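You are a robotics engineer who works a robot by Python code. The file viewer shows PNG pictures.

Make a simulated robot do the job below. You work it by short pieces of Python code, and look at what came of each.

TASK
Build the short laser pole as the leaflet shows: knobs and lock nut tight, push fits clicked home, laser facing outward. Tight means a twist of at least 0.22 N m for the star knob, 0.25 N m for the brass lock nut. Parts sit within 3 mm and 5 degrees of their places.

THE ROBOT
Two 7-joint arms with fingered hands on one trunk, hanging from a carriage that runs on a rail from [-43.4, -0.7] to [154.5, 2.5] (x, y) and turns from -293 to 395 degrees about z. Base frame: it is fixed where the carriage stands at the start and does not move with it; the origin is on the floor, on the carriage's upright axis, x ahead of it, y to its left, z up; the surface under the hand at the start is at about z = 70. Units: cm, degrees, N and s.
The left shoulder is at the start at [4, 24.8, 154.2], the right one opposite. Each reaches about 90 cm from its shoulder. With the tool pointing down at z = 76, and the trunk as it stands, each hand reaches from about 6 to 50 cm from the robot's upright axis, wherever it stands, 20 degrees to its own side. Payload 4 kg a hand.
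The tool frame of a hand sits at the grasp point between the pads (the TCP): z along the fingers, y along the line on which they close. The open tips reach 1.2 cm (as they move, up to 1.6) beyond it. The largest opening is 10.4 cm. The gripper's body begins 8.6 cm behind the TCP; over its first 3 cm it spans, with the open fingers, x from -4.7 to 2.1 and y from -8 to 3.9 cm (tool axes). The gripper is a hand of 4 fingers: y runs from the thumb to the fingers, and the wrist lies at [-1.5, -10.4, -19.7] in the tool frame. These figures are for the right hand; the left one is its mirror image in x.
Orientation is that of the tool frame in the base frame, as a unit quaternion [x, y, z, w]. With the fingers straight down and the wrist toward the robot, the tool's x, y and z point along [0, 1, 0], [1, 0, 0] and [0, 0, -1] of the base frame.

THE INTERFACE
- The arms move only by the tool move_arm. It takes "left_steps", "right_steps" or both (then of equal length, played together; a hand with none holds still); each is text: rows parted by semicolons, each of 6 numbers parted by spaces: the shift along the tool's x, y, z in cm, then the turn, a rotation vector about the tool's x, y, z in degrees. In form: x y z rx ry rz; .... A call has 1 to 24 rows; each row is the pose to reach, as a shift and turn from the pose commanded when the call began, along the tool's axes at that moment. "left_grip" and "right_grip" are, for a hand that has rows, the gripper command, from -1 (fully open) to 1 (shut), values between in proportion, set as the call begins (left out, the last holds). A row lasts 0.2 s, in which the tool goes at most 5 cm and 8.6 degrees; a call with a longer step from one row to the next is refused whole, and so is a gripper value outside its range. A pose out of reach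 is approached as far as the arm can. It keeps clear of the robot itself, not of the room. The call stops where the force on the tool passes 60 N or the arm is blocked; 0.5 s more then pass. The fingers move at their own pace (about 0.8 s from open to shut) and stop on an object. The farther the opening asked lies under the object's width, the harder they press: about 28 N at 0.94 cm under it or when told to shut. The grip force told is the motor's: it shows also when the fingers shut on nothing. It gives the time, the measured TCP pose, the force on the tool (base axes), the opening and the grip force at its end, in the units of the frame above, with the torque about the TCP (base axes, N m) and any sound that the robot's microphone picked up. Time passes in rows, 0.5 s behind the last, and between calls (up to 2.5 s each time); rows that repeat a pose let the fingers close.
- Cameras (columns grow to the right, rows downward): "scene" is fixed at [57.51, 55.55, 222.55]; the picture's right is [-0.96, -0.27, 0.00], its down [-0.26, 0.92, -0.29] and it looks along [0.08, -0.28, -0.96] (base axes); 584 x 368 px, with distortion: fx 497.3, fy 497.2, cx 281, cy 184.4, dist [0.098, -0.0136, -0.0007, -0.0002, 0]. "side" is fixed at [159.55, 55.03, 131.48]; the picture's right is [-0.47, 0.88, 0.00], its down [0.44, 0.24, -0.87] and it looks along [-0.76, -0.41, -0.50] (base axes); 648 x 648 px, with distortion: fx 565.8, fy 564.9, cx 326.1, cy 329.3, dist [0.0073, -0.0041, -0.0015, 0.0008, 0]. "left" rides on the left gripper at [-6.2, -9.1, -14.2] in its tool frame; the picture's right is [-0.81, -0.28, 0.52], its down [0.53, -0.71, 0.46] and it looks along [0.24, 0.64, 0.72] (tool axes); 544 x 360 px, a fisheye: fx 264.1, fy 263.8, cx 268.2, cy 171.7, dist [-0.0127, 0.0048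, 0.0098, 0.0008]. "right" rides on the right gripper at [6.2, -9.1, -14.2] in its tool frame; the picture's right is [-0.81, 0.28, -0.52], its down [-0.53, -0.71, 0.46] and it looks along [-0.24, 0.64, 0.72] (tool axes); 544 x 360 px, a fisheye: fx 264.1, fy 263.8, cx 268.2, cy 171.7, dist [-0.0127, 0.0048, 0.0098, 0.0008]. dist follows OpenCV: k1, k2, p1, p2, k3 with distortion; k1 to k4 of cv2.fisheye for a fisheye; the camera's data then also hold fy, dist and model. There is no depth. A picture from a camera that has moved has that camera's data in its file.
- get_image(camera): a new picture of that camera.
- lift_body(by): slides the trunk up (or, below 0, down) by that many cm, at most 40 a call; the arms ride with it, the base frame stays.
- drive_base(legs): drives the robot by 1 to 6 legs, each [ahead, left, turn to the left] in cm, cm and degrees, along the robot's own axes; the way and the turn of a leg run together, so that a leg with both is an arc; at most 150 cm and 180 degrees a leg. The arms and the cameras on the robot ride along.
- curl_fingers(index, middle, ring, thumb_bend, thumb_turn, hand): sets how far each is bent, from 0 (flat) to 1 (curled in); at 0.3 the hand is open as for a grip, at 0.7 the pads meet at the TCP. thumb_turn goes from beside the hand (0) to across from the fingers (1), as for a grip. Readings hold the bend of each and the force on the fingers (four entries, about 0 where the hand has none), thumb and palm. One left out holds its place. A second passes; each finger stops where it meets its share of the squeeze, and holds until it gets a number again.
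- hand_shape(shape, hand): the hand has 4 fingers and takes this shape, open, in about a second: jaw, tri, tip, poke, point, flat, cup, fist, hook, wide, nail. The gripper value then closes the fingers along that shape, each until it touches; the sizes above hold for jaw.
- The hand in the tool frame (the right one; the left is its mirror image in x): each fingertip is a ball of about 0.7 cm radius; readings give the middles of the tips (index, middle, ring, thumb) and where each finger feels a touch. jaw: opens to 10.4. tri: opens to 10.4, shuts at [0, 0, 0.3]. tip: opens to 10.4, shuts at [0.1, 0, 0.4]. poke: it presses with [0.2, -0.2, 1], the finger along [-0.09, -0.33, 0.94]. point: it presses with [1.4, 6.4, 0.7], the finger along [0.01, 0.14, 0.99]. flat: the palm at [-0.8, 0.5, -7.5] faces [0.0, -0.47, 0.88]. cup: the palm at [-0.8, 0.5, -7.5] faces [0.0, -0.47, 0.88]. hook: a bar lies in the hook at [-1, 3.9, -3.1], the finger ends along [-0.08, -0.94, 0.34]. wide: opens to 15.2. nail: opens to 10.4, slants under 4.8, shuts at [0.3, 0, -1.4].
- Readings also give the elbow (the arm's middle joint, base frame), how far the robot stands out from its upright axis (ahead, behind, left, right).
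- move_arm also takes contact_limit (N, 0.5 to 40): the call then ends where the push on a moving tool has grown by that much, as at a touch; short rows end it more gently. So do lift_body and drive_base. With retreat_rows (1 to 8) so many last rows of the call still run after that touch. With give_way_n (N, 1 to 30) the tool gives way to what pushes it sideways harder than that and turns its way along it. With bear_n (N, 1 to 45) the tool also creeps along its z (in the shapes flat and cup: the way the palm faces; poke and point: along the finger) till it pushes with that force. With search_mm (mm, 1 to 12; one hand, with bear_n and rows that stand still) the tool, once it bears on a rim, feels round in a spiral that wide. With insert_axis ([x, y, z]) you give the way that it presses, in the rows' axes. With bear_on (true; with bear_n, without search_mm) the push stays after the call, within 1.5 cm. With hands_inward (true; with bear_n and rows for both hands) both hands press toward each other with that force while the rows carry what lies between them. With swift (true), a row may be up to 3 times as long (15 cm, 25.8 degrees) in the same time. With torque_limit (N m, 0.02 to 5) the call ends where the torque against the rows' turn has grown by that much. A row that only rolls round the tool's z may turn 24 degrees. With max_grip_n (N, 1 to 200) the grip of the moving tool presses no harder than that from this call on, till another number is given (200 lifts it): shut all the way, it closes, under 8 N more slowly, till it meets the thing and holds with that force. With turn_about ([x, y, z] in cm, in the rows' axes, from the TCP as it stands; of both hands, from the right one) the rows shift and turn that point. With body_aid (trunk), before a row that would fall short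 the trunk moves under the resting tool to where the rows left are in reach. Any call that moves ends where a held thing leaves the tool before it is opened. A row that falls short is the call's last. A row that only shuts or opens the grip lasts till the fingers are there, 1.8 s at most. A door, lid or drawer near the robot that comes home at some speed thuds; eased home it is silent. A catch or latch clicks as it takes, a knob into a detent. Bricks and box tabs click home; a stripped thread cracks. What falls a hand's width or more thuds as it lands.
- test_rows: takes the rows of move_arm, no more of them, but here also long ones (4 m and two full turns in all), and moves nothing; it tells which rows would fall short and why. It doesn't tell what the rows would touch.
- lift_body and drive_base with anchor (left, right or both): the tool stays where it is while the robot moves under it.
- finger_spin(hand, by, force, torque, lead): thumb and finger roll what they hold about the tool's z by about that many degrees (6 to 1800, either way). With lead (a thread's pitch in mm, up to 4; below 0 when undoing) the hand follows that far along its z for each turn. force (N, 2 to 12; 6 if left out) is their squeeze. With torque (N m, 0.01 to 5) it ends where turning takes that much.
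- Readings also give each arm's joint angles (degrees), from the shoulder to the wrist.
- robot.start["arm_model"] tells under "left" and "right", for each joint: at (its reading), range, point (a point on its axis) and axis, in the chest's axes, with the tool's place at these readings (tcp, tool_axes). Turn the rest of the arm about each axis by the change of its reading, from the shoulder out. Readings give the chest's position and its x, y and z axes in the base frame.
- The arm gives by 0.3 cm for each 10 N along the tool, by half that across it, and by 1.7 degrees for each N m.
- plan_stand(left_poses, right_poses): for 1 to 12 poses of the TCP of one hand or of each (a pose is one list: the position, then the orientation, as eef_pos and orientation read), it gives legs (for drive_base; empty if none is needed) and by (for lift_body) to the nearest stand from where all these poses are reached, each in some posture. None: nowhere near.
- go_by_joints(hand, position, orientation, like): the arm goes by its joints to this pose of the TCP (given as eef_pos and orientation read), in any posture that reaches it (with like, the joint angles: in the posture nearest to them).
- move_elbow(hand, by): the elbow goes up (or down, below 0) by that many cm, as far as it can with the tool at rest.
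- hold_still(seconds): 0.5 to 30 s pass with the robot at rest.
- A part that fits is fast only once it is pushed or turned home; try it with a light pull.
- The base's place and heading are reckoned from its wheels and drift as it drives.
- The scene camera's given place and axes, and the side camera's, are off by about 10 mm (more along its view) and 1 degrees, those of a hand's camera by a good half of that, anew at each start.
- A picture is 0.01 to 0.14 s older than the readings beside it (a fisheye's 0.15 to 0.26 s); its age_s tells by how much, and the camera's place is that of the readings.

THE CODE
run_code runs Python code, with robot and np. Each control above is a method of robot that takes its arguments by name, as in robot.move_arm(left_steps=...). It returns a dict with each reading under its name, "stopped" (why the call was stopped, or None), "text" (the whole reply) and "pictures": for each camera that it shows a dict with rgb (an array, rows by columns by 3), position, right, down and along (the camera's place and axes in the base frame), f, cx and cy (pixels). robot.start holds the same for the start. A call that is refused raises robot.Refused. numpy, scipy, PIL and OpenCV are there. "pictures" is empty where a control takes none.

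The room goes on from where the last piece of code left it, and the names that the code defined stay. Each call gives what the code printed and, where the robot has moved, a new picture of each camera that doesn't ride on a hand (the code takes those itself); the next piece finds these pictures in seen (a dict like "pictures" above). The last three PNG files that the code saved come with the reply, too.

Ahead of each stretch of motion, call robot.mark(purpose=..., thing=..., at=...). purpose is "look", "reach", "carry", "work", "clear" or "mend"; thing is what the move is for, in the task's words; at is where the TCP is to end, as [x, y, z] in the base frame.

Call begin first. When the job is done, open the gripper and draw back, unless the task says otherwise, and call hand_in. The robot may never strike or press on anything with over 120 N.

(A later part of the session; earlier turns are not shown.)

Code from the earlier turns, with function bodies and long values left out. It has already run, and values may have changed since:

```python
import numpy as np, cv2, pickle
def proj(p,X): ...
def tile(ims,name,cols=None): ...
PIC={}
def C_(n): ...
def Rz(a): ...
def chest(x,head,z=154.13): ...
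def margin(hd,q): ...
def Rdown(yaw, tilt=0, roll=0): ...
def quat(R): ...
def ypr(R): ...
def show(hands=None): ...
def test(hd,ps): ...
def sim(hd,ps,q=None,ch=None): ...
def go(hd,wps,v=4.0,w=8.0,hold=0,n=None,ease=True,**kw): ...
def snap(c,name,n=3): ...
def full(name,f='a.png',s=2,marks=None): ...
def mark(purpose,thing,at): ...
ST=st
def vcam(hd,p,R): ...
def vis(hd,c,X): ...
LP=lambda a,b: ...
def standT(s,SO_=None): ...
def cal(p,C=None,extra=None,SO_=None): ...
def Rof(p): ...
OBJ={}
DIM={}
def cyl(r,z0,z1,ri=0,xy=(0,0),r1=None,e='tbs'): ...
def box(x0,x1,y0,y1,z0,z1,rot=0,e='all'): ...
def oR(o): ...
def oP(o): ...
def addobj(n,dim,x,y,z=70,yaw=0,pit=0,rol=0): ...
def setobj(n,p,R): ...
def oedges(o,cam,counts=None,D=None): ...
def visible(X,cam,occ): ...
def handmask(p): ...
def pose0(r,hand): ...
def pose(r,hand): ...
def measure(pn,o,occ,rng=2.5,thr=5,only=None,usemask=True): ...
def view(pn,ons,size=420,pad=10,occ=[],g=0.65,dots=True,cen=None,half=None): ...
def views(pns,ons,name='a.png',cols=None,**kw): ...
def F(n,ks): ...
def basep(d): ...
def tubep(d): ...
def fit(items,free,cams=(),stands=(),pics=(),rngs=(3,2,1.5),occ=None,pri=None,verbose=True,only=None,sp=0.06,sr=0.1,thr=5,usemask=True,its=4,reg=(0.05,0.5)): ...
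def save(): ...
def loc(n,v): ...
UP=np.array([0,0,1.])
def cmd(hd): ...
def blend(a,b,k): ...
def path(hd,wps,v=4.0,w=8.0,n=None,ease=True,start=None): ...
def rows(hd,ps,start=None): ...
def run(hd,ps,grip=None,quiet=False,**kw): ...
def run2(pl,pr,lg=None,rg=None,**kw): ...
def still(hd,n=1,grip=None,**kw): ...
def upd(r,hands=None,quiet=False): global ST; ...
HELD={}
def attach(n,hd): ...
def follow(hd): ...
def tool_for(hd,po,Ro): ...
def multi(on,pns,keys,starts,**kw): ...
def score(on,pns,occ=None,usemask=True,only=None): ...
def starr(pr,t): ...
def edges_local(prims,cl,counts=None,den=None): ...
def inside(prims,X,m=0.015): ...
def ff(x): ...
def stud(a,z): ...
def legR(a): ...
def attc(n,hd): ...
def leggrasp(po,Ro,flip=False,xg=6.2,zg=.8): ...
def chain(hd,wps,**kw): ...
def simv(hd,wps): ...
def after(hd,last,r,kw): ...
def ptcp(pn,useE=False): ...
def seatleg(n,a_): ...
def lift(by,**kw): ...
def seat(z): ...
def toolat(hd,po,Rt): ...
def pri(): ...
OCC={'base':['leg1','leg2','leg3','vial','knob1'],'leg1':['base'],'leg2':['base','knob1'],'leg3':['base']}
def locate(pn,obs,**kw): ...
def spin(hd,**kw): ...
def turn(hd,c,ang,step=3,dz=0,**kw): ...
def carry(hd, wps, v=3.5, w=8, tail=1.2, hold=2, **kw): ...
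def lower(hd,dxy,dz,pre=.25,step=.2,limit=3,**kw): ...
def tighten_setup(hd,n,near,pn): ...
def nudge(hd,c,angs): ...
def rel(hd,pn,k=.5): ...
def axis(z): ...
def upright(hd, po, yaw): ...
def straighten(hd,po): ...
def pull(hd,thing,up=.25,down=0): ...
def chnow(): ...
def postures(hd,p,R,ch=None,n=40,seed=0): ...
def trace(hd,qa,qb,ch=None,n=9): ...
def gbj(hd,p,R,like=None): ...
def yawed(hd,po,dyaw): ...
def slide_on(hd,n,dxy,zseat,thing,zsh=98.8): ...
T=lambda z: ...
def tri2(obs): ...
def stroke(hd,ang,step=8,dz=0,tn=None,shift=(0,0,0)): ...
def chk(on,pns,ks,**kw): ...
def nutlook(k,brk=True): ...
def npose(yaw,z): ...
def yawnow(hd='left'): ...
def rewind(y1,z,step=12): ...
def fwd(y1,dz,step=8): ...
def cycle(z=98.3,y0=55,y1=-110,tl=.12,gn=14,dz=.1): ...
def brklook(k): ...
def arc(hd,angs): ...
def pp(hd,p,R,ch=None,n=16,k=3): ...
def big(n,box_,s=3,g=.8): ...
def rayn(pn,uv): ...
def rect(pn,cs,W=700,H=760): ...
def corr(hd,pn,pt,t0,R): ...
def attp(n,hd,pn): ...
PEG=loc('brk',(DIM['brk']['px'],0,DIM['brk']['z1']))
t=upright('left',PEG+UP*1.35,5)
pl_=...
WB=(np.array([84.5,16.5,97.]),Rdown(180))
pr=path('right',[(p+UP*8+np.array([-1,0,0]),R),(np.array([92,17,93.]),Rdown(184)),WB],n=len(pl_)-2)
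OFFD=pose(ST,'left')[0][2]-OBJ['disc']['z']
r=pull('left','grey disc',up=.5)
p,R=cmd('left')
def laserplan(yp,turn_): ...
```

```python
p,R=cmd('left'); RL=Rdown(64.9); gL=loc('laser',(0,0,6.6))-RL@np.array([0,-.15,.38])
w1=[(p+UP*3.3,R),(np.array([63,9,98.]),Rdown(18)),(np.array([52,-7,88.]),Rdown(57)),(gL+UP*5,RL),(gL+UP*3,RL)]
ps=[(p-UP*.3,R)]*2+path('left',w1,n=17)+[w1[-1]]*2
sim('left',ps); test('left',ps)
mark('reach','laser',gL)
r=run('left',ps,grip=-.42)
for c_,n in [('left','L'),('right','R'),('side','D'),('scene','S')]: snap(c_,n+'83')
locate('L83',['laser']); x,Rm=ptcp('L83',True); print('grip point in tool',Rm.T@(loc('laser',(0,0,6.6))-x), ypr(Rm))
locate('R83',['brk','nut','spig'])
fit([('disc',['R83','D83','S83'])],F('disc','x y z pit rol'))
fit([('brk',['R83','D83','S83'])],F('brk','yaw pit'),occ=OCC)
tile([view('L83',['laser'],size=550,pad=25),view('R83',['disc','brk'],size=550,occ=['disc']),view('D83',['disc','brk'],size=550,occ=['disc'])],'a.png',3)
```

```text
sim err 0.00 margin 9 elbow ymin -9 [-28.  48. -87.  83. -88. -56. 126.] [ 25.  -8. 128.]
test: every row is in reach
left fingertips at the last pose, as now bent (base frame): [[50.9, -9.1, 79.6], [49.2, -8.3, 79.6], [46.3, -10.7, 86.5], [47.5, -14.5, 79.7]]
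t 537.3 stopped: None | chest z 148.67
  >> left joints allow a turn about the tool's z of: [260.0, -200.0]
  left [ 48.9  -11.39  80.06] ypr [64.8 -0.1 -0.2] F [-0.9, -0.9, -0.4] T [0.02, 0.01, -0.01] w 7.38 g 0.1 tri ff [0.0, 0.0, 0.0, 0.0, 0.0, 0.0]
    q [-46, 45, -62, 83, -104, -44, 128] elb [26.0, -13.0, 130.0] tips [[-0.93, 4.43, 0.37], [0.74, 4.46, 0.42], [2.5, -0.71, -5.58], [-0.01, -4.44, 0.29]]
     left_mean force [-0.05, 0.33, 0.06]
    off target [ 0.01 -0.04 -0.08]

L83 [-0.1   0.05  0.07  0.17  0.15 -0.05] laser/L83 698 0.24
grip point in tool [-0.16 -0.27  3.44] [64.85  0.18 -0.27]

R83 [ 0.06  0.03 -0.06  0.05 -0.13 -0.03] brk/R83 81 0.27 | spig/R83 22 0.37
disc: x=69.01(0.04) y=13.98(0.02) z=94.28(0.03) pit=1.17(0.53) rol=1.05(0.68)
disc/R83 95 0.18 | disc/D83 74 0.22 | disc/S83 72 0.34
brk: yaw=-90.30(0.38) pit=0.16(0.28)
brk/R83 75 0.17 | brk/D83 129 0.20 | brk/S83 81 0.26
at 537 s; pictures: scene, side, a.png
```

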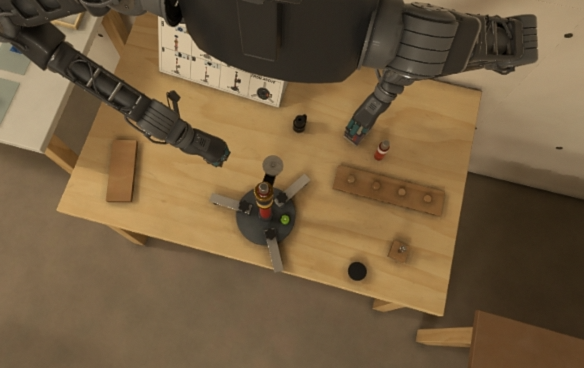

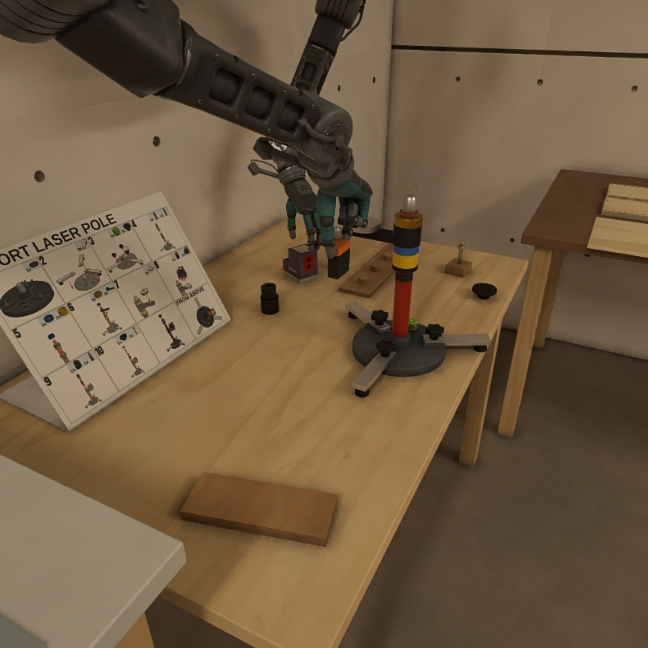

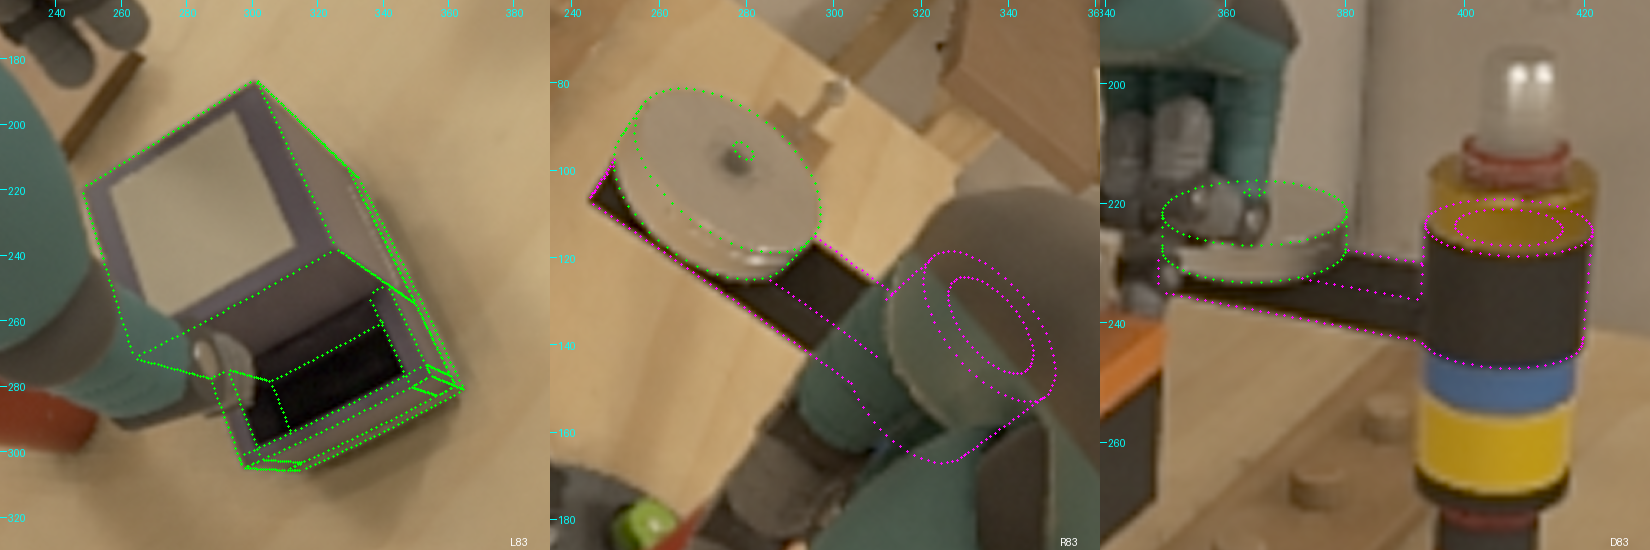

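```python
g=corr('left','L83',loc('laser',(0,0,6.6)),(0,-.15,.38),RL)
r=run('left',path('left',[(g+UP*1.2,RL),(g,RL)],n=6)+[(g,RL)],contact_limit=4)
snap('left','L84',n=5); locate('L84',['laser']); x,Rm=ptcp('L84',True); e=Rm.T@(loc('laser',(0,0,6.6))-x); print('grip point in tool',e, ypr(Rm))
if abs(e[0])<.3 and abs(e[1]+.15)<.35:
    r=still('left',2,grip=1,max_grip_n=18)
    snap('left','L85',n=5); PIC['L85']['E']=PIC['L84']['E'].copy()
    fit([('laser',['L85'])],F('laser','x y yaw')); attp('laser','left','L85')
tile([view('L83',['laser'],size=750,half=45,cen=loc('laser',(-3.7,0,3)),dots=False,g=.4),view('L84',['laser'],size=750,half=50,cen=loc('laser',(-3.7,0,3)),dots=False,g=.4)],'a.png',2)
```

```text
t 539.2 stopped: None | chest z 148.67
  >> left joints allow a turn about the tool's z of: [260.0, -200.0]
  left [ 48.75 -11.36  76.85] ypr [64.8 -0.1 -0.2] F [-0.6, -1.0, 0.0] T [-0.02, -0.03, -0.05] w 7.38 g 0.0 tri ff [0.0, 0.0, 0.0, 0.1, 0.0, 0.1]
    q [-41, 40, -64, 74, -107, -44, 133] elb [29.0, -13.0, 128.0] tips [[-0.93, 4.43, 0.37], [0.74, 4.46, 0.42], [2.5, -0.71, -5.58], [-0.01, -4.44, 0.29]]
    off target [-0.24  0.19 -0.15]

L84 [ 0.08 -0.    0.09  0.14 -0.01 -0.16] laser/L84 680 0.29
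grip point in tool [ 0.03 -0.06  0.28] [64.81  0.1  -0.33]
t 541.2 stopped: None | chest z 148.67
  >> left joints allow a turn about the tool's z of: [260.0, -200.0]
  left [ 48.78 -11.38  76.88] ypr [64.8 -0.1 -0.2] F [-0.1, 0.4, 0.2] T [0.02, 0.0, -0.01] w 4.15 g 18.2 tri ff [8.4, 8.5, 0.1, 0.0, 16.6, 0.0]
    q [-41, 40, -64, 74, -107, -44, 133] elb [29.0, -13.0, 128.0] tips [[-0.84, 2.82, 0.39], [0.9, 2.78, 0.46], [2.48, -0.64, -6.21], [-0.02, -3.08, 0.31]]
     left_mean force [0.08, 0.2, -0.16]
     left_touch [[-0.87, 2.35, 0.42], [0.95, 2.41, 0.34], None, [-0.05, -2.53, 0.31]]
    off target [-0.11  0.09 -0.06]
laser: x=48.85(0.01) y=-11.60(0.01) yaw=64.98(0.09)
laser/L85 722 0.30
in hand laser [-0.03 -0.18  6.89]
at 541 s; pictures: scene, side, a.png
```

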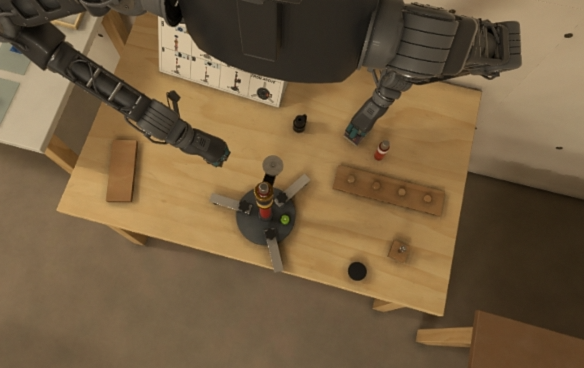

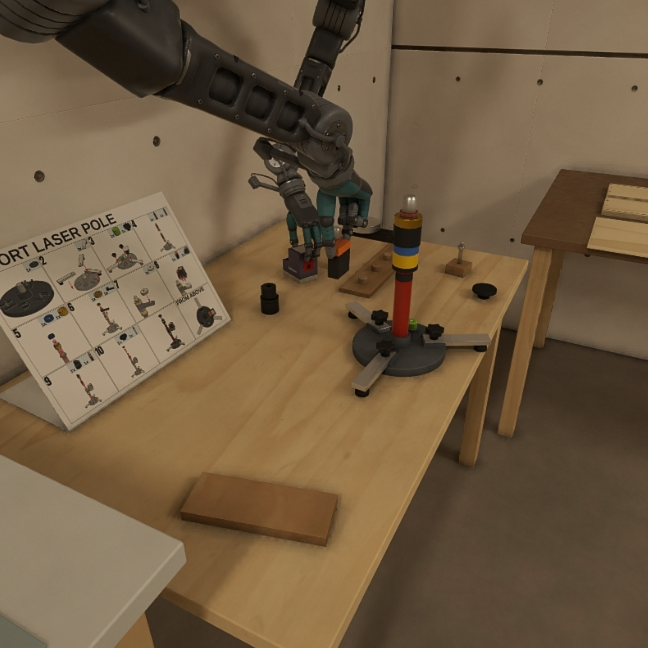

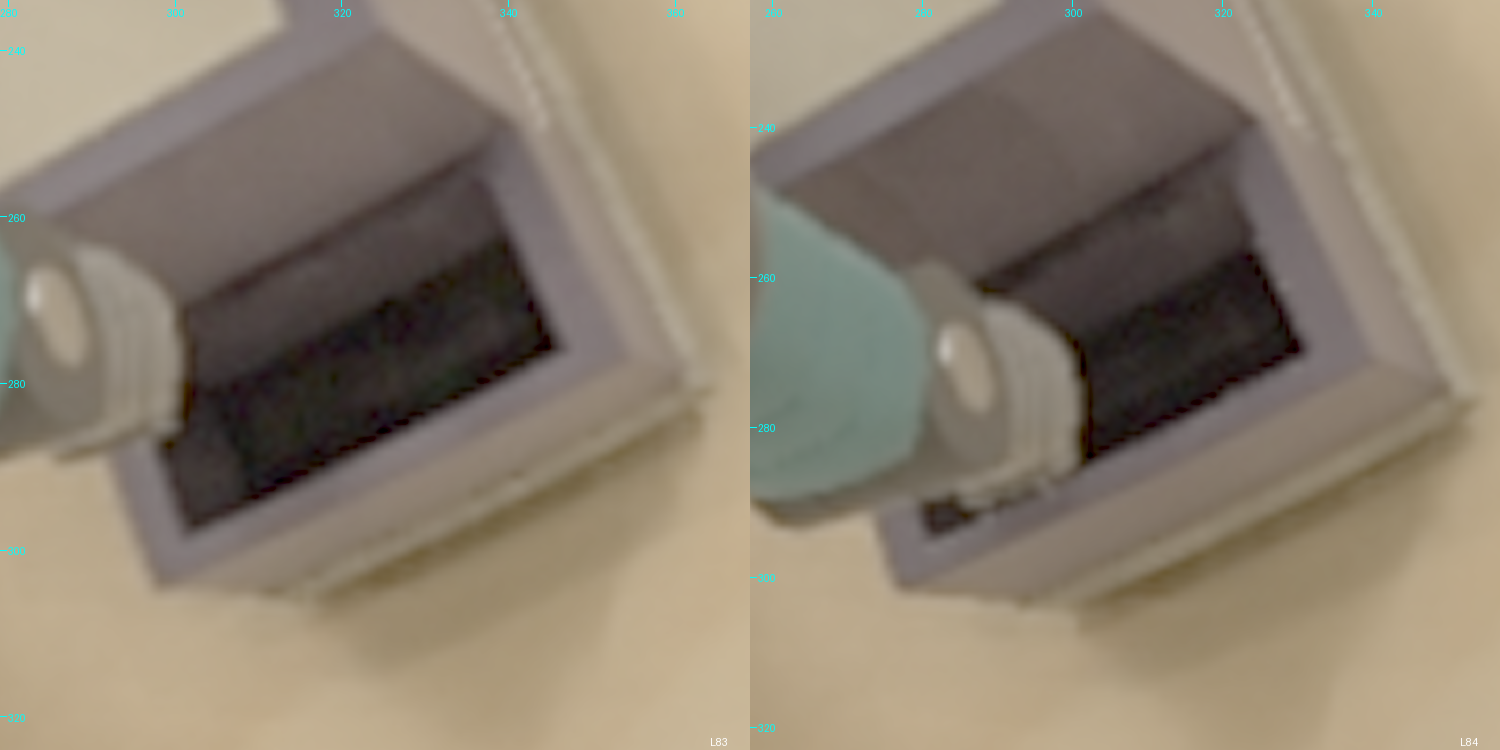

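```python
def onplane(pn,uv,o,z):
    c=C_(pn); a=rayn(pn,uv); d=c['along']+a[0]*c['right']+a[1]*c['down']; R_=oR(o); p0=R_.T@(c['position']-oP(o)); d=R_.T@d
    return p0+d*(z-p0[2])/d[2]
o83=dict(OBJ['laser'],x=48.83,y=-11.49,yaw=64.89)
cen=proj(C_('L83'),oP(o83)+oR(o83)@np.array([-3.7,0,3]))[0]; print(cen)
k=750/90; f=lambda x,y:(280+(x-9)/k,240+(y-50)/k)
for nm,xy in dict(outNL=(157,588),inNL=(186,535),inNR=(565,349),inFR=(483,175),outNR=(632,360),bodyFR=(517,122)).items(): print(nm,onplane('L83',f(*xy),o83,4.0))
OBJ['disc'].update(x=69.0,y=13.98,z=94.22,pit=0,rol=0)
LY=-90.6; SOCK=np.array([-1.325,0,0]); DT=loc('disc',(0,0,1.16))
LT=lambda dz: tool_for('left',DT+UP*dz-Rz(LY)@SOCK,Rz(LY))
p,R=cmd('left')
w2=[(p+UP*7+np.array([.5,.5,0]),R),(np.array([54,-3,92.]),Rdown(10)),(np.array([61,8,102.5]),Rdown(-60)),(np.array([66.5,11.8,105.]),Rdown(-85)),LT(1.15)]
ps=carry('left',w2,v=3.5,w=7,tail=.9); print(len(ps),LT(1.15)[0]); sim('left',ps); test('left',ps[1::2]+[ps[-1]])
for x_,R_ in ps[10:]: print((x_+R_@HELD['left'][1]).round(1).tolist(),round(ypr(R_)[0]),end='; ')
```

```text
[323.33 278.4 ]
outNL [-5.07  2.62  4.  ]
inNL [-4.68  2.13  4.  ]
inNR [-4.7  -2.13  4.  ]
inFR [-2.72 -2.12  4.  ]
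outNR [-5.12 -2.66  4.  ]
bodyFR [-2.41 -2.65  4.  ]
28 [ 69.    12.51 103.43]
sim err 0.01 margin 7 elbow ymin -12 [ 43.  24. -97. 119.  77. -86. -86.] [ 35.  25. 126.]
test: every row is in reach
left fingertips at the last pose, as now bent (base frame): [[68.1, 9.7, 102.9], [69.9, 9.7, 102.9], [71.6, 13.2, 109.5], [69.1, 15.5, 103.0]]
[54.2, -2.5, 85.7] 6; [54.8, -1.4, 86.7] 359; [55.3, -0.3, 87.8] 352; [55.9, 0.8, 88.9] 346; [56.5, 1.9, 90.0] 339; [57.1, 3.0, 91.1] 332; [57.8, 4.2, 92.2] 325; [58.5, 5.3, 93.2] 318; [59.4, 6.4, 94.2] 311; [60.3, 7.5, 95.1] 304; [61.3, 8.5, 95.9] 298; [62.5, 9.6, 96.8] 291; [64.0, 10.7, 97.6] 284; [65.9, 11.7, 98.1] 277; [68.7, 12.6, 97.7] 271; [69.0, 12.7, 96.7] 269; [69.0, 12.7, 96.5] 269; [69.0, 12.7, 96.5] 269;
at 541 s; pictures: scene, side
```

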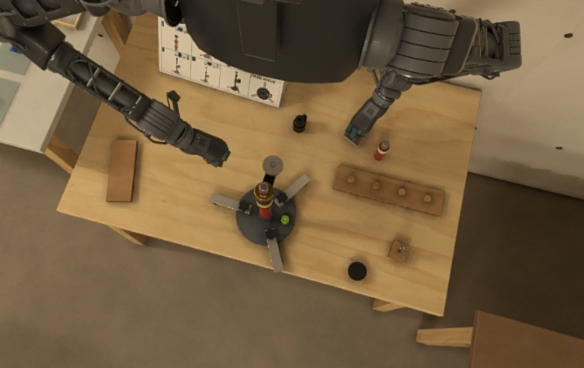

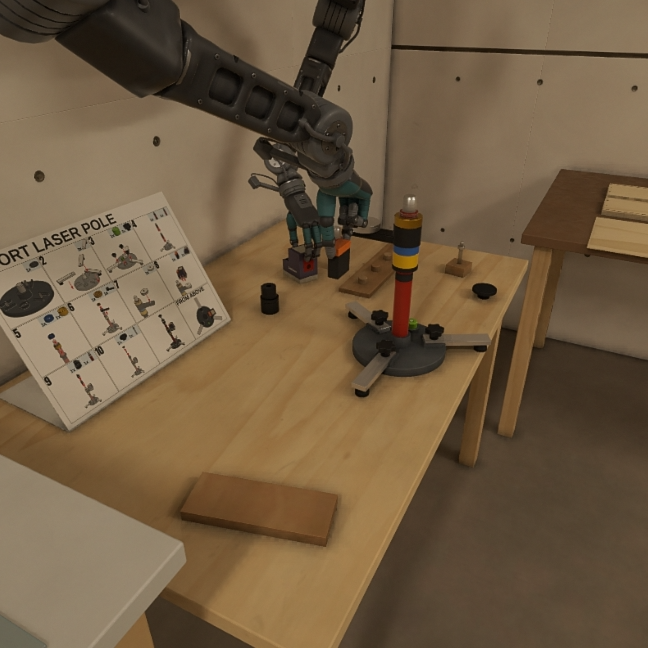

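```python
ps=carry('left',w2,v=4,w=8.3,tail=.9,hold=1); print(len(ps))
mark('carry','laser',LT(0)[0])
r=run('left',ps); follow('left')
for c_,n in [('left','L'),('right','R'),('side','D'),('scene','S')]: snap(c_,n+'86')
OCC['brk']=['nut','spig','tubeB','disc','laser']; OCC['disc']=['laser']; OCC['laser']=['spig','nut']
locate('L86',['brk','nut','spig']); locate('R86',['brk','nut','spig','disc'])
fit([('laser',['L86','R86','D86'])],F('laser','x y z yaw pit rol'),occ=OCC)
print('socket-pin',loc('laser',SOCK)-DT)
tile([view(n+'86',['laser','disc','brk','nut','spig'],size=600,occ=['laser','nut','spig']) for n in 'LRD'],'a.png',3)
```

```text
23
t 546.5 stopped: None | chest z 148.69
  >> left joints allow a turn about the tool's z of: [150.0, -260.0]
  left [ 69.26  12.36 103.35] ypr [269.3  -0.1  -0.5] F [0.0, 0.6, -3.6] T [0.02, -0.03, 0.0] w 4.13 g 18.2 tri ff [8.8, 7.8, 0.0, 0.1, 16.6, 0.1]
    q [58, 20, -110, 119, 86, -73, -84] elb [37.0, 30.0, 131.0] tips [[-0.77, 2.78, 0.37], [0.9, 2.78, 0.46], [2.58, -0.36, -6.57], [-0.12, -3.06, 0.32]]
     left_touch [[-0.84, 2.39, 0.43], [0.9, 2.31, 0.41], None, [-0.08, -2.64, 0.31]]
    off target [ 0.26 -0.15 -0.08]

L86 [ 0.04 -0.04  0.03 -0.03 -0.05 -0.01] brk/L86 105 0.71 | nut/L86 53 0.82 | spig/L86 70 0.58

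R86 [ 0.05  0.02 -0.07  0.03 -0.13 -0.02] brk/R86 67 0.20 | spig/R86 21 0.26 | disc/R86 50 0.27
laser: x=69.13(0.01) y=12.56(0.01) z=96.48(0.01) yaw=-89.10(0.09) pit=0.24(0.11) rol=0.10(0.10)
laser/L86 709 0.24 | laser/R86 483 0.39 | laser/D86 283 0.40
socket-pin [ 0.11 -0.09  1.11]
at 546 s; pictures: scene, side, a.png
```

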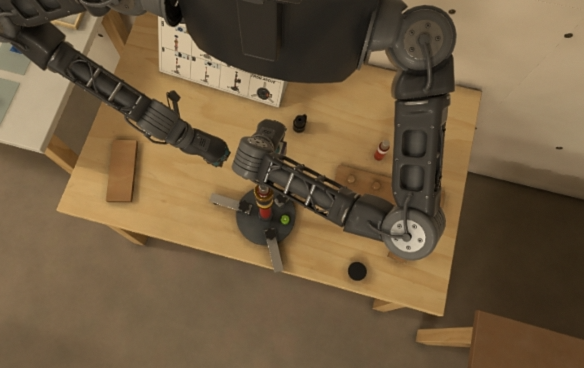

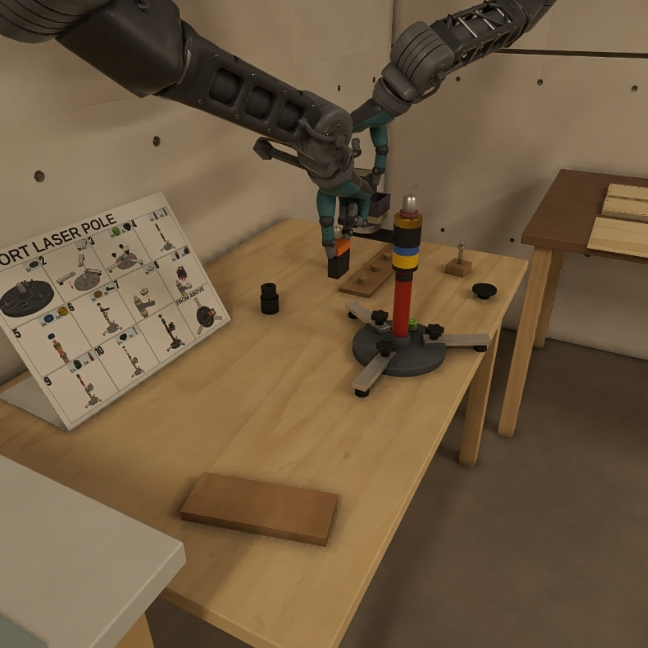

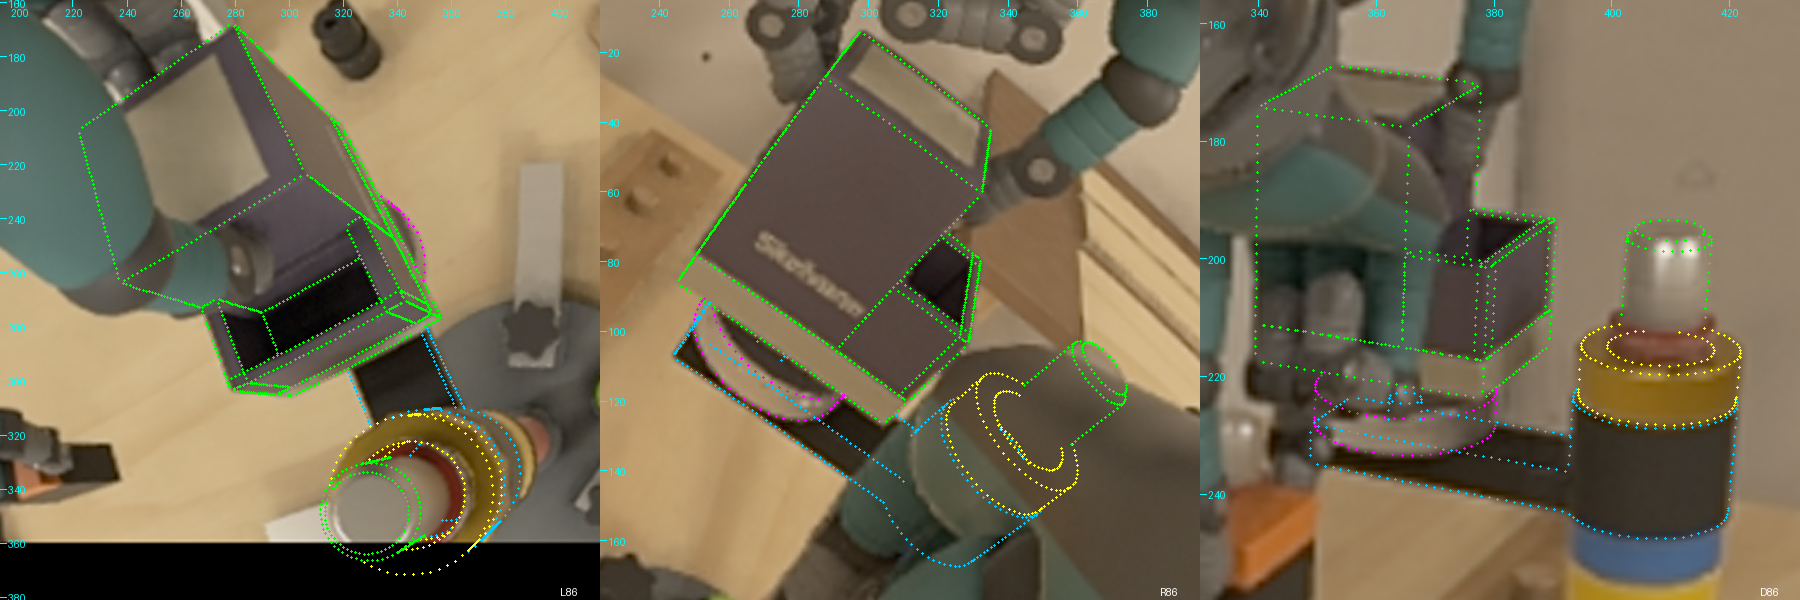

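```python
attc('laser','left'); OFFL=pose(ST,'left')[0][2]-OBJ['laser']['z']
ps=[blend(cmd('left'),LT(.95),.7),LT(.95),LT(.85)]+[LT(z) for z in np.arange(.7,-.35,-.13)]
r=run('left',ps,contact_limit=7)
print('laser bottom above disc',pose(r,'left')[0][2]-OFFL-DT[2])
def laslook(k):
    follow('left') if 'left' in HELD and HELD['left'][0]=='laser' else None
    for c_,n in [('left','L'),('right','R'),('side','D')]: snap(c_,n+str(k))
    locate('L%d'%k,['brk','nut','spig']); locate('R%d'%k,['brk','nut','spig','disc'])
    fit([('laser',[n+str(k) for n in 'LRD'])],F('laser','x y z yaw pit rol'),occ=OCC)
    print('socket-pin',loc('laser',SOCK)-DT)
    tile([view(n+str(k),['laser','disc','brk'],size=600,occ=['laser','nut','spig']) for n in 'LRD'],'a.png',3)
laslook(87)
```

```text
t 549.2 stopped: stopped in row 11 (left hand): the force on the tool changed by as much as was asked; the commanded pose now lies on the row's line, as far along as the tool got | chest z 148.66
  >> left joints allow a turn about the tool's z of: [150.0, -260.0] | heard: snap | stopped in row 11 (left hand): the force on the tool changed by as much as was asked; the commanded pose now lies on the row's line, as far along as the tool got
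  left [ 69.03  12.57 102.5 ] ypr [267.8  -0.1  -0.5] F [0.7, -0.5, -2.5] T [-0.02, 0.02, -0.01] w 4.05 g 18.1 tri ff [9.4, 8.4, 0.1, 0.0, 16.9, 0.0]
    q [58, 20, -112, 117, 86, -73, -86] elb [38.0, 30.0, 131.0] tips [[-0.77, 2.78, 0.37], [0.81, 2.79, 0.39], [2.58, -0.36, -6.57], [0.03, -3.1, 0.29]]
     left_touch [[-0.79, 2.41, 0.41], [0.85, 2.36, 0.36], None, [0.01, -2.48, 0.29]]
    off target [ 0.16 -0.07  0.52]
laser bottom above disc 0.25124578162601097

L87 [ 0.01  0.03  0.    0.09  0.   -0.03] brk/L87 122 0.33 | nut/L87 63 0.73 | spig/L87 73 0.31

R87 [ 0.07  0.01 -0.08  0.02 -0.16 -0.01] brk/R87 65 0.19 | spig/R87 20 0.34 | disc/R87 31 0.18
laser: x=69.00(0.01) y=12.66(0.01) z=95.59(0.01) yaw=-92.01(0.09) pit=0.10(0.11) rol=-0.08(0.11)
laser/L87 682 0.27 | laser/R87 352 0.25 | laser/D87 296 0.21
socket-pin [0.05 0.01 0.21]
at 549 s; pictures: scene, side, a.png
```

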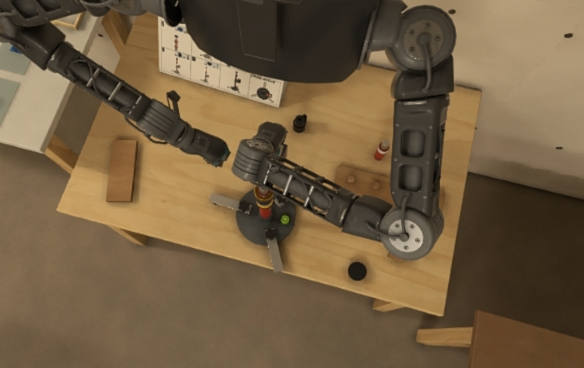

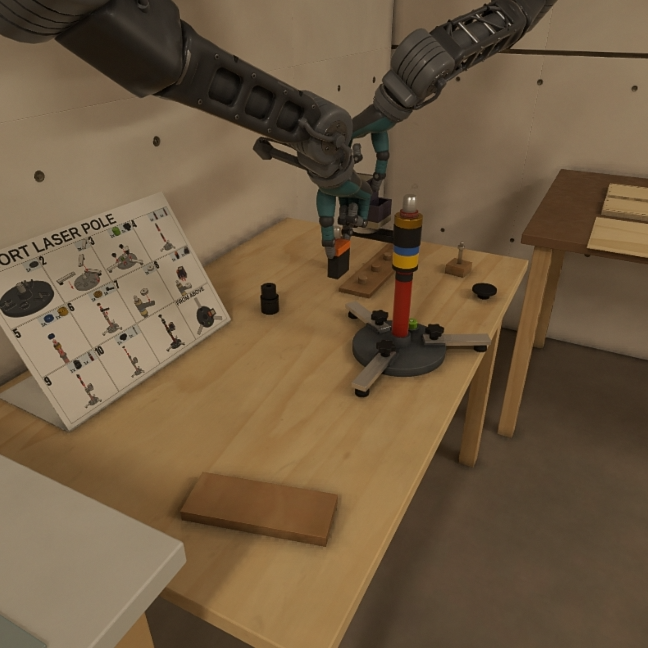

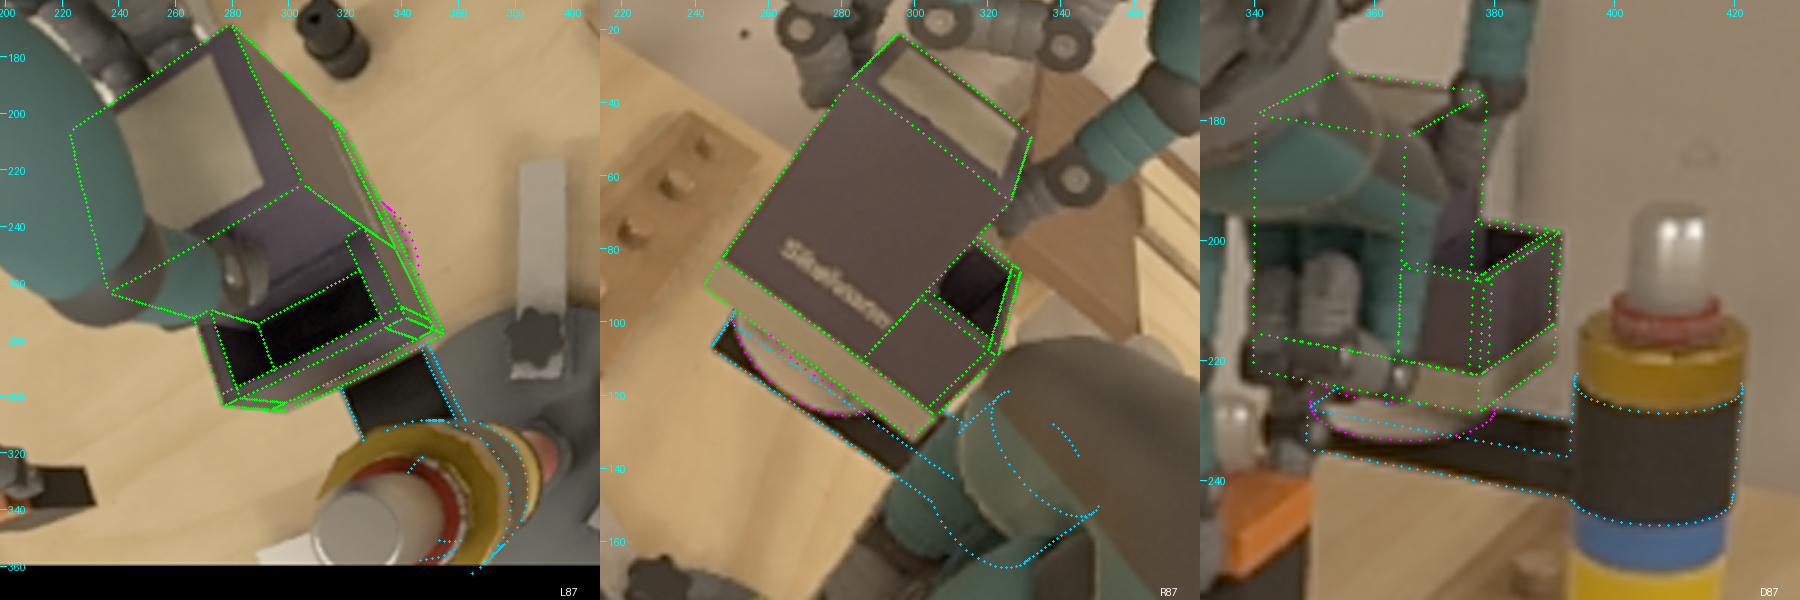

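```python
p,R=cmd('left'); c=np.array([DT[0],DT[1],p[2]]); q=lambda a,dz:(c+Rz(a)@(p-c)+UP*dz,Rz(a)@R)
mark('work','laser',p)
r=run('left',[q(.6,-.15),q(1.2,-.3),q(1.2,-.3),q(1.2,-.3)])
laslook(88)
```

```text
t 550.1 stopped: None | chest z 148.68
  >> left joints allow a turn about the tool's z of: [150.0, -260.0]
  left [ 68.97  12.64 102.39] ypr [269.    0.   -0.6] F [1.1, -2.3, 2.6] T [0.01, 0.0, -0.02] w 4.05 g 18.0 tri ff [9.4, 9.7, 0.0, 0.0, 17.1, 0.0]
    q [58, 20, -112, 118, 86, -72, -86] elb [37.0, 30.0, 131.0] tips [[-0.77, 2.78, 0.37], [0.81, 2.79, 0.39], [2.58, -0.36, -6.57], [0.11, -3.05, 0.27]]
     left_mean force [0.94, -1.54, 2.19]
     left_touch [[-0.84, 2.38, 0.4], [0.76, 2.36, 0.36], None, [0.09, -2.55, 0.31]]
    off target [-0.09  0.07  0.19]

L88 [-0.02  0.12  0.    0.13  0.05 -0.  ] brk/L88 106 0.40 | nut/L88 46 0.55 | spig/L88 69 0.63

R88 [ 0.06  0.02 -0.07  0.03 -0.15 -0.02] brk/R88 64 0.19 | spig/R88 21 0.30 | disc/R88 26 0.16
laser: x=69.01(0.01) y=12.62(0.01) z=95.58(0.01) yaw=-91.92(0.09) pit=0.02(0.12) rol=0.04(0.11)
laser/L88 680 0.28 | laser/R88 360 0.18 | laser/D88 280 0.26
socket-pin [ 0.05 -0.03  0.2 ]
at 550 s; pictures: scene, side, a.png
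```

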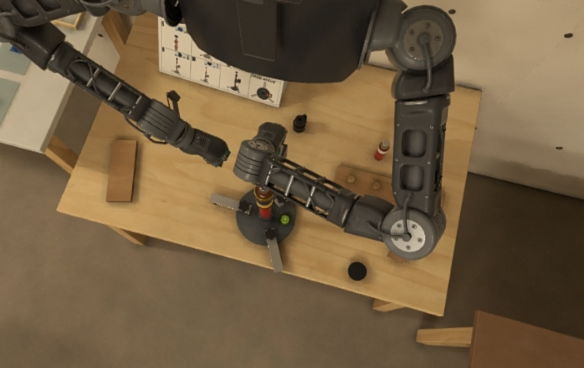

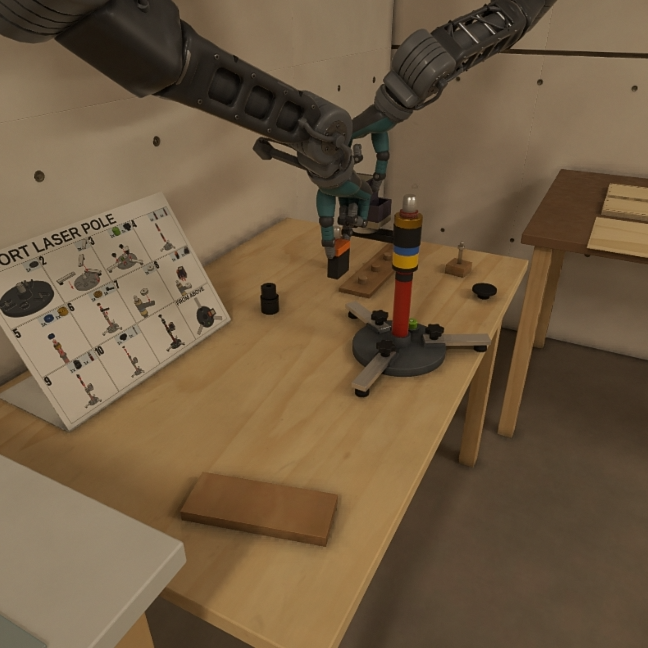

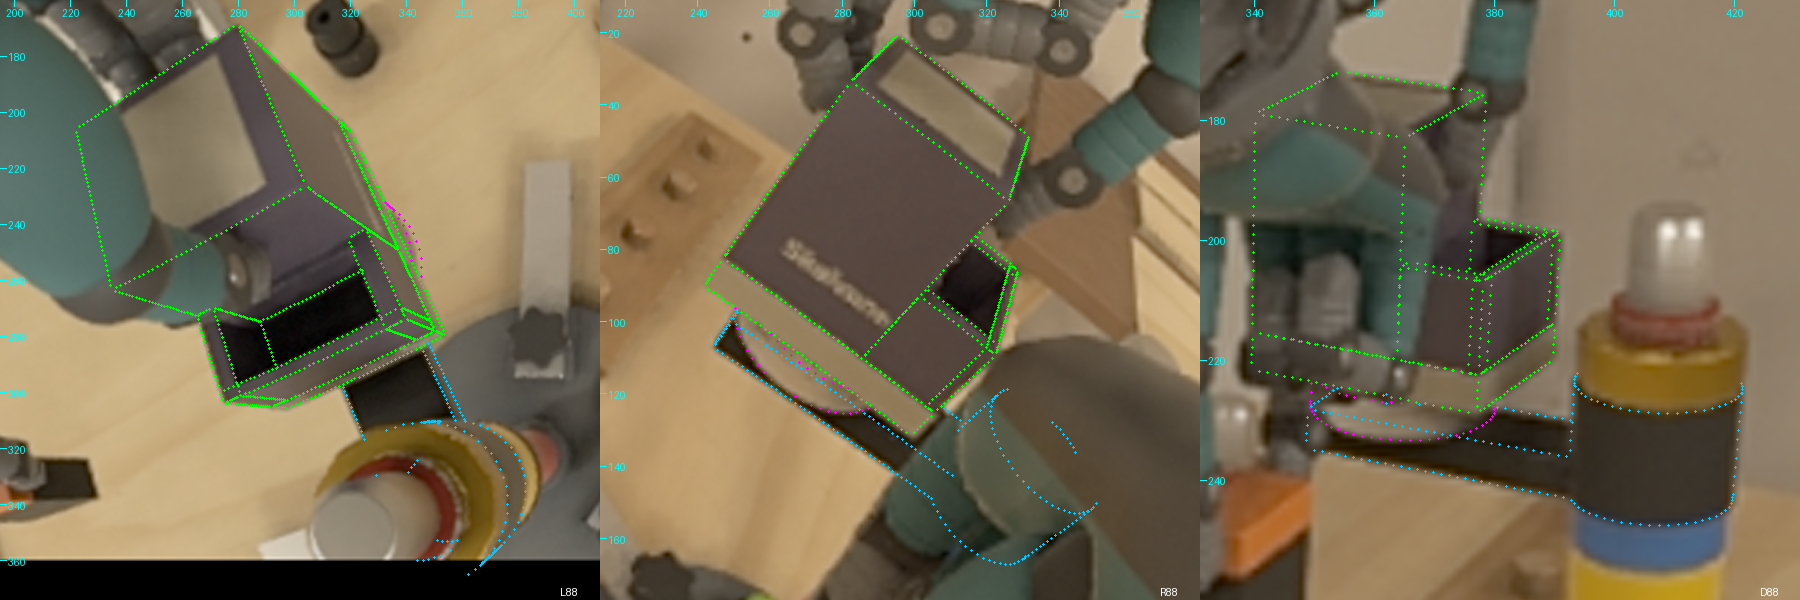

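```python
r=pull('left','laser',up=.62)
HELD.pop('left')
cp,cR=chnow()
def best(hd,p,R,z):
    o=postures(hd,np.array(p,float),R,(np.array([cp[0],cp[1],z]),cR),n=10)
    return '-' if not o else '%d(q4 %d)'%(round(o[0][1]),o[0][0][3])
jobs=[('tubeC pick',"left",(39.6,-7.1,80.3),[-40,0,40]),('clamp pick','right',(67,-9.5,75.3),[160,200,250]),('rod pick','left',(27.5,21.6,78),[0,60,115]),('head pick','left',(38,31,72.4),[20,60,100]),
('tubeC hov','left',(69,22.2,112.5),[-60,-20,20]),('clamp hov','right',(69,22.2,116),[180,220,270]),('rod hov','left',(69,22.2,122),[-90,-50,0])]
for nm,hd,p_,ys in jobs:
    for z in (153,157,161,164): print(nm,z,[(y,best(hd,p_,Rdown(y),z)) for y in ys])
print(OBJ['clamp'],DIM['clamp']); print(OBJ.get('rod'),DIM.get('rod')); print(OBJ['head'],DIM['head']); print(OBJ['tubeC'],DIM[OBJ['tubeC']['dim']])
```

```text
t 551.0 stopped: None | chest z 148.66
  >> left joints allow a turn about the tool's z of: [150.0, -260.0]
  left [ 68.92  12.69 102.59] ypr [268.9   0.   -0.6] F [1.8, -2.3, -9.2] T [0.0, -0.02, -0.06] w 4.04 g 18.7 tri ff [9.2, 8.8, 0.0, 0.0, 16.0, 0.0]
    q [58, 21, -111, 118, 86, -72, -86] elb [37.0, 30.0, 131.0] tips [[-0.77, 2.78, 0.37], [0.86, 2.84, 0.41], [2.58, -0.36, -6.57], [0.11, -3.05, 0.27]]
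     left_mean force [1.41, -2.57, -9.33]
     left_touch [[-0.81, 2.42, 0.46], [0.91, 2.43, 0.31], None, [0.06, -2.49, 0.31]]
    off target [-0.14  0.12 -0.23]
tubeC pick 153 [(-40, '57(q4 82)'), (0, '49(q4 77)'), (40, '37(q4 73)')]
tubeC pick 157 [(-40, '57(q4 70)'), (0, '49(q4 64)'), (40, '38(q4 60)')]
tubeC pick 161 [(-40, '54(q4 55)'), (0, '46(q4 48)'), (40, '40(q4 42)')]
tubeC pick 164 [(-40, '38(q4 40)'), (0, '26(q4 28)'), (40, '-')]
clamp pick 153 [(160, '32(q4 51)'), (200, '34(q4 57)'), (250, '23(q4 48)')]
clamp pick 157 [(160, '20(q4 26)'), (200, '24(q4 37)'), (250, '6(q4 12)')]
clamp pick 161 [(160, '-'), (200, '-'), (250, '-')]
clamp pick 164 [(160, '-'), (200, '-'), (250, '-')]
rod pick 153 [(0, '39(q4 41)'), (60, '58(q4 60)'), (115, '34(q4 73)')]
rod pick 157 [(0, '-'), (60, '41(q4 42)'), (115, '48(q4 59)')]
rod pick 161 [(0, '-'), (60, '-'), (115, '38(q4 39)')]
rod pick 164 [(0, '-'), (60, '-'), (115, '-')]
head pick 153 [(20, '-'), (60, '40(q4 41)'), (100, '44(q4 51)')]
head pick 157 [(20, '-'), (60, '-'), (100, '23(q4 24)')]
head pick 161 [(20, '-'), (60, '-'), (100, '-')]
head pick 164 [(20, '-'), (60, '-'), (100, '-')]
tubeC hov 153 [(-60, '24(q4 120)'), (-20, '13(q4 131)'), (20, '3(q4 140)')]
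tubeC hov 157 [(-60, '29(q4 115)'), (-20, '18(q4 126)'), (20, '9(q4 134)')]
tubeC hov 161 [(-60, '34(q4 109)'), (-20, '24(q4 120)'), (20, '15(q4 128)')]
tubeC hov 164 [(-60, '39(q4 105)'), (-20, '28(q4 115)'), (20, '20(q4 123)')]
clamp hov 153 [(180, '6(q4 138)'), (220, '17(q4 126)'), (270, '32(q4 112)')]
clamp hov 157 [(180, '10(q4 133)'), (220, '22(q4 122)'), (270, '36(q4 108)')]
clamp hov 161 [(180, '16(q4 128)'), (220, '26(q4 117)'), (270, '39(q4 103)')]
clamp hov 164 [(180, '20(q4 123)'), (220, '31(q4 113)'), (270, '38(q4 99)')]
rod hov 153 [(-90, '23(q4 121)'), (-50, '13(q4 131)'), (0, '-')]
rod hov 157 [(-90, '26(q4 118)'), (-50, '16(q4 128)'), (0, '-')]
rod hov 161 [(-90, '29(q4 114)'), (-50, '20(q4 124)'), (0, '5(q4 138)')]
rod hov 164 [(-90, '32(q4 111)'), (-50, '23(q4 121)'), (0, '9(q4 134)')]
{'dim': 'clamp', 'x': 67.05985241633122, 'y': -9.507050754946684, 'z': 70.16394188782144, 'yaw': 250, 'pit': 0, 'rol': 0} {'r': 2.009485366194256, 'z1': 3.446121273656753, 'r2': 1.5808198783570975, 'h': 6.001057978531539, 'ri': 0.5, 'l0': 1.3, 'l1': 2.6, 'lw': 0.6, 'lz0': 2, 'lz1': 5.5}
{'dim': 'rod', 'x': np.float64(27.495866914413877), 'y': np.float64(21.644483014463614), 'z': 70, 'yaw': 0, 'pit': 0, 'rol': 0} {'r': 0.45, 'c0': 7, 'c1': 7.4, 'cr': 0.75, 'r2': 0.45, 'h': 8.4}
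{'dim': 'head', 'x': np.float64(37.98660208218623), 'y': np.float64(31.023316952159938), 'z': 70.16105970536273, 'yaw': 0, 'pit': 0, 'rol': 0} {'r': 2.7479236896152757, 'z1': np.float64(1.5303691602652738), 'h': np.float64(2.12327944411111), 'br': 1.2962166748953445}
{'dim': 'tubeC', 'x': 39.61797265690208, 'y': -7.0914077928292, 'z': 70.1577612414146, 'yaw': 0, 'pit': 0, 'rol': 0} {'r': 1.5355234942735019, 'h': 8.45, 'sr': 1.237392117975536, 'sz': 11.049825666058709}
at 551 s; pictures: scene, side
```

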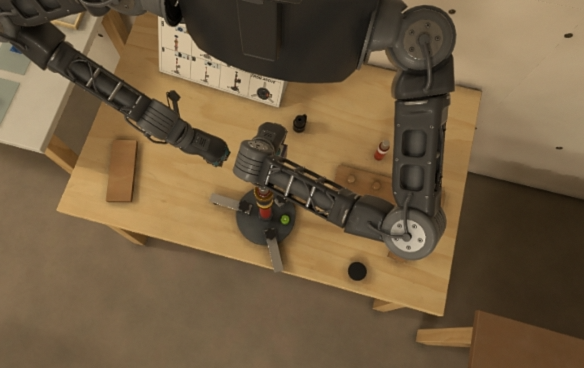

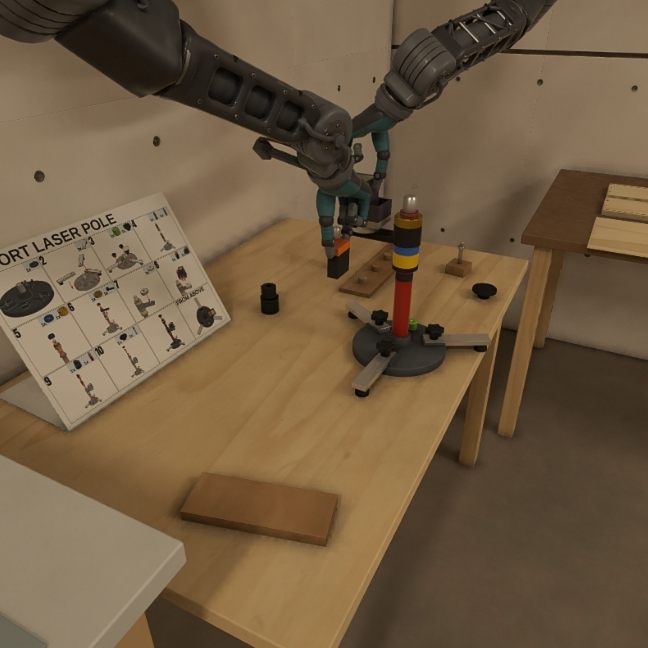

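```python
p,R=cmd('left'); mark('clear','laser',p+UP*6)
r=run('left',[(p-UP*.3,R)]*2,grip=-.3,quiet=True)
r=lift(6.3)
snap('right','R89');snap('side','D89');snap('scene','S89');snap('left','L89')
follow('right')
locate('L89',['brk','nut','spig']); locate('R89',['brk','nut','spig','disc'])
fit([('laser',['L89','R89','D89','S89'])],F('laser','x y z yaw pit rol'),occ=OCC)
# battery in the hand
fit([('batt',['R89','D89'])],F('batt','x y z yaw pit rol')); attp('batt','right','R89'); print(HELD['right'][2].round(3))
tile([view('R89',['laser','batt'],size=600,occ=['laser','nut','spig']),view('D89',['laser','batt'],size=600),view('L89',['laser','brk'],size=600,occ=['laser','nut','spig'])],'a.png',3)
```

```text
t 553.4 stopped: None | chest z 154.99
  left [ 69.01  12.64 108.86] ypr [269.    0.   -0.6] F [-0.1, 0.5, -0.3] T [0.02, 0.01, -0.01] w 6.88 g 0.0 tri ff [0.0, 0.0, 0.2, 0.0, 0.0, 0.0]
    q [58, 20, -111, 117, 86, -72, -86] elb [37.0, 30.0, 138.0] tips [[-0.88, 4.19, 0.46], [0.91, 4.11, 0.4], [2.49, -0.71, -5.59], [0.06, -4.25, 0.34]]
  right [ 84.3   16.43 103.27] ypr [180.2   0.2   0.1] F [0.1, 0.5, -0.5] T [-0.01, 0.01, -0.01] w 3.38 g 13.9 tip ff [13.9, 0.1, 0.0, 0.0, 13.9, 0.0]
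    q [12, 67, -80, 130, 37, -30, -22] elb [125.0, 10.0, 140.0] tips [[0.02, 2.2, 0.45], [-0.77, -0.29, -5.91], [-2.49, -0.34, -6.59], [-0.02, -2.9, 0.29]]
     right_touch [[0.04, 1.85, 0.43], None, None, [-0.05, -2.44, 0.26]]

L89 [-0.01  0.12 -0.02  0.14  0.03  0.02] brk/L89 110 0.36 | nut/L89 79 0.43 | spig/L89 123 0.15

R89 [ 0.04  0.01 -0.03  0.   -0.08 -0.03] brk/R89 77 0.30 | disc/R89 30 0.42
laser: x=68.99(0.01) y=12.68(0.01) z=95.55(0.01) yaw=-91.96(0.11) pit=0.62(0.12) rol=-0.14(0.14)
laser/L89 650 0.35 | laser/R89 393 0.28 | laser/D89 340 0.25 | laser/S89 161 0.42
batt: x=84.72(0.02) y=16.48(0.02) z=98.45(0.02) yaw=89.88(0.28) pit=2.15(0.22) rol=-0.47(0.47)
batt/R89 198 0.22 | batt/D89 99 0.36
in hand batt [ 0.06 -0.42  4.69]
[[-1.   -0.   -0.04]
 [-0.    1.    0.  ]
 [ 0.04  0.   -1.  ]]
at 553 s; pictures: scene, side, a.png
```

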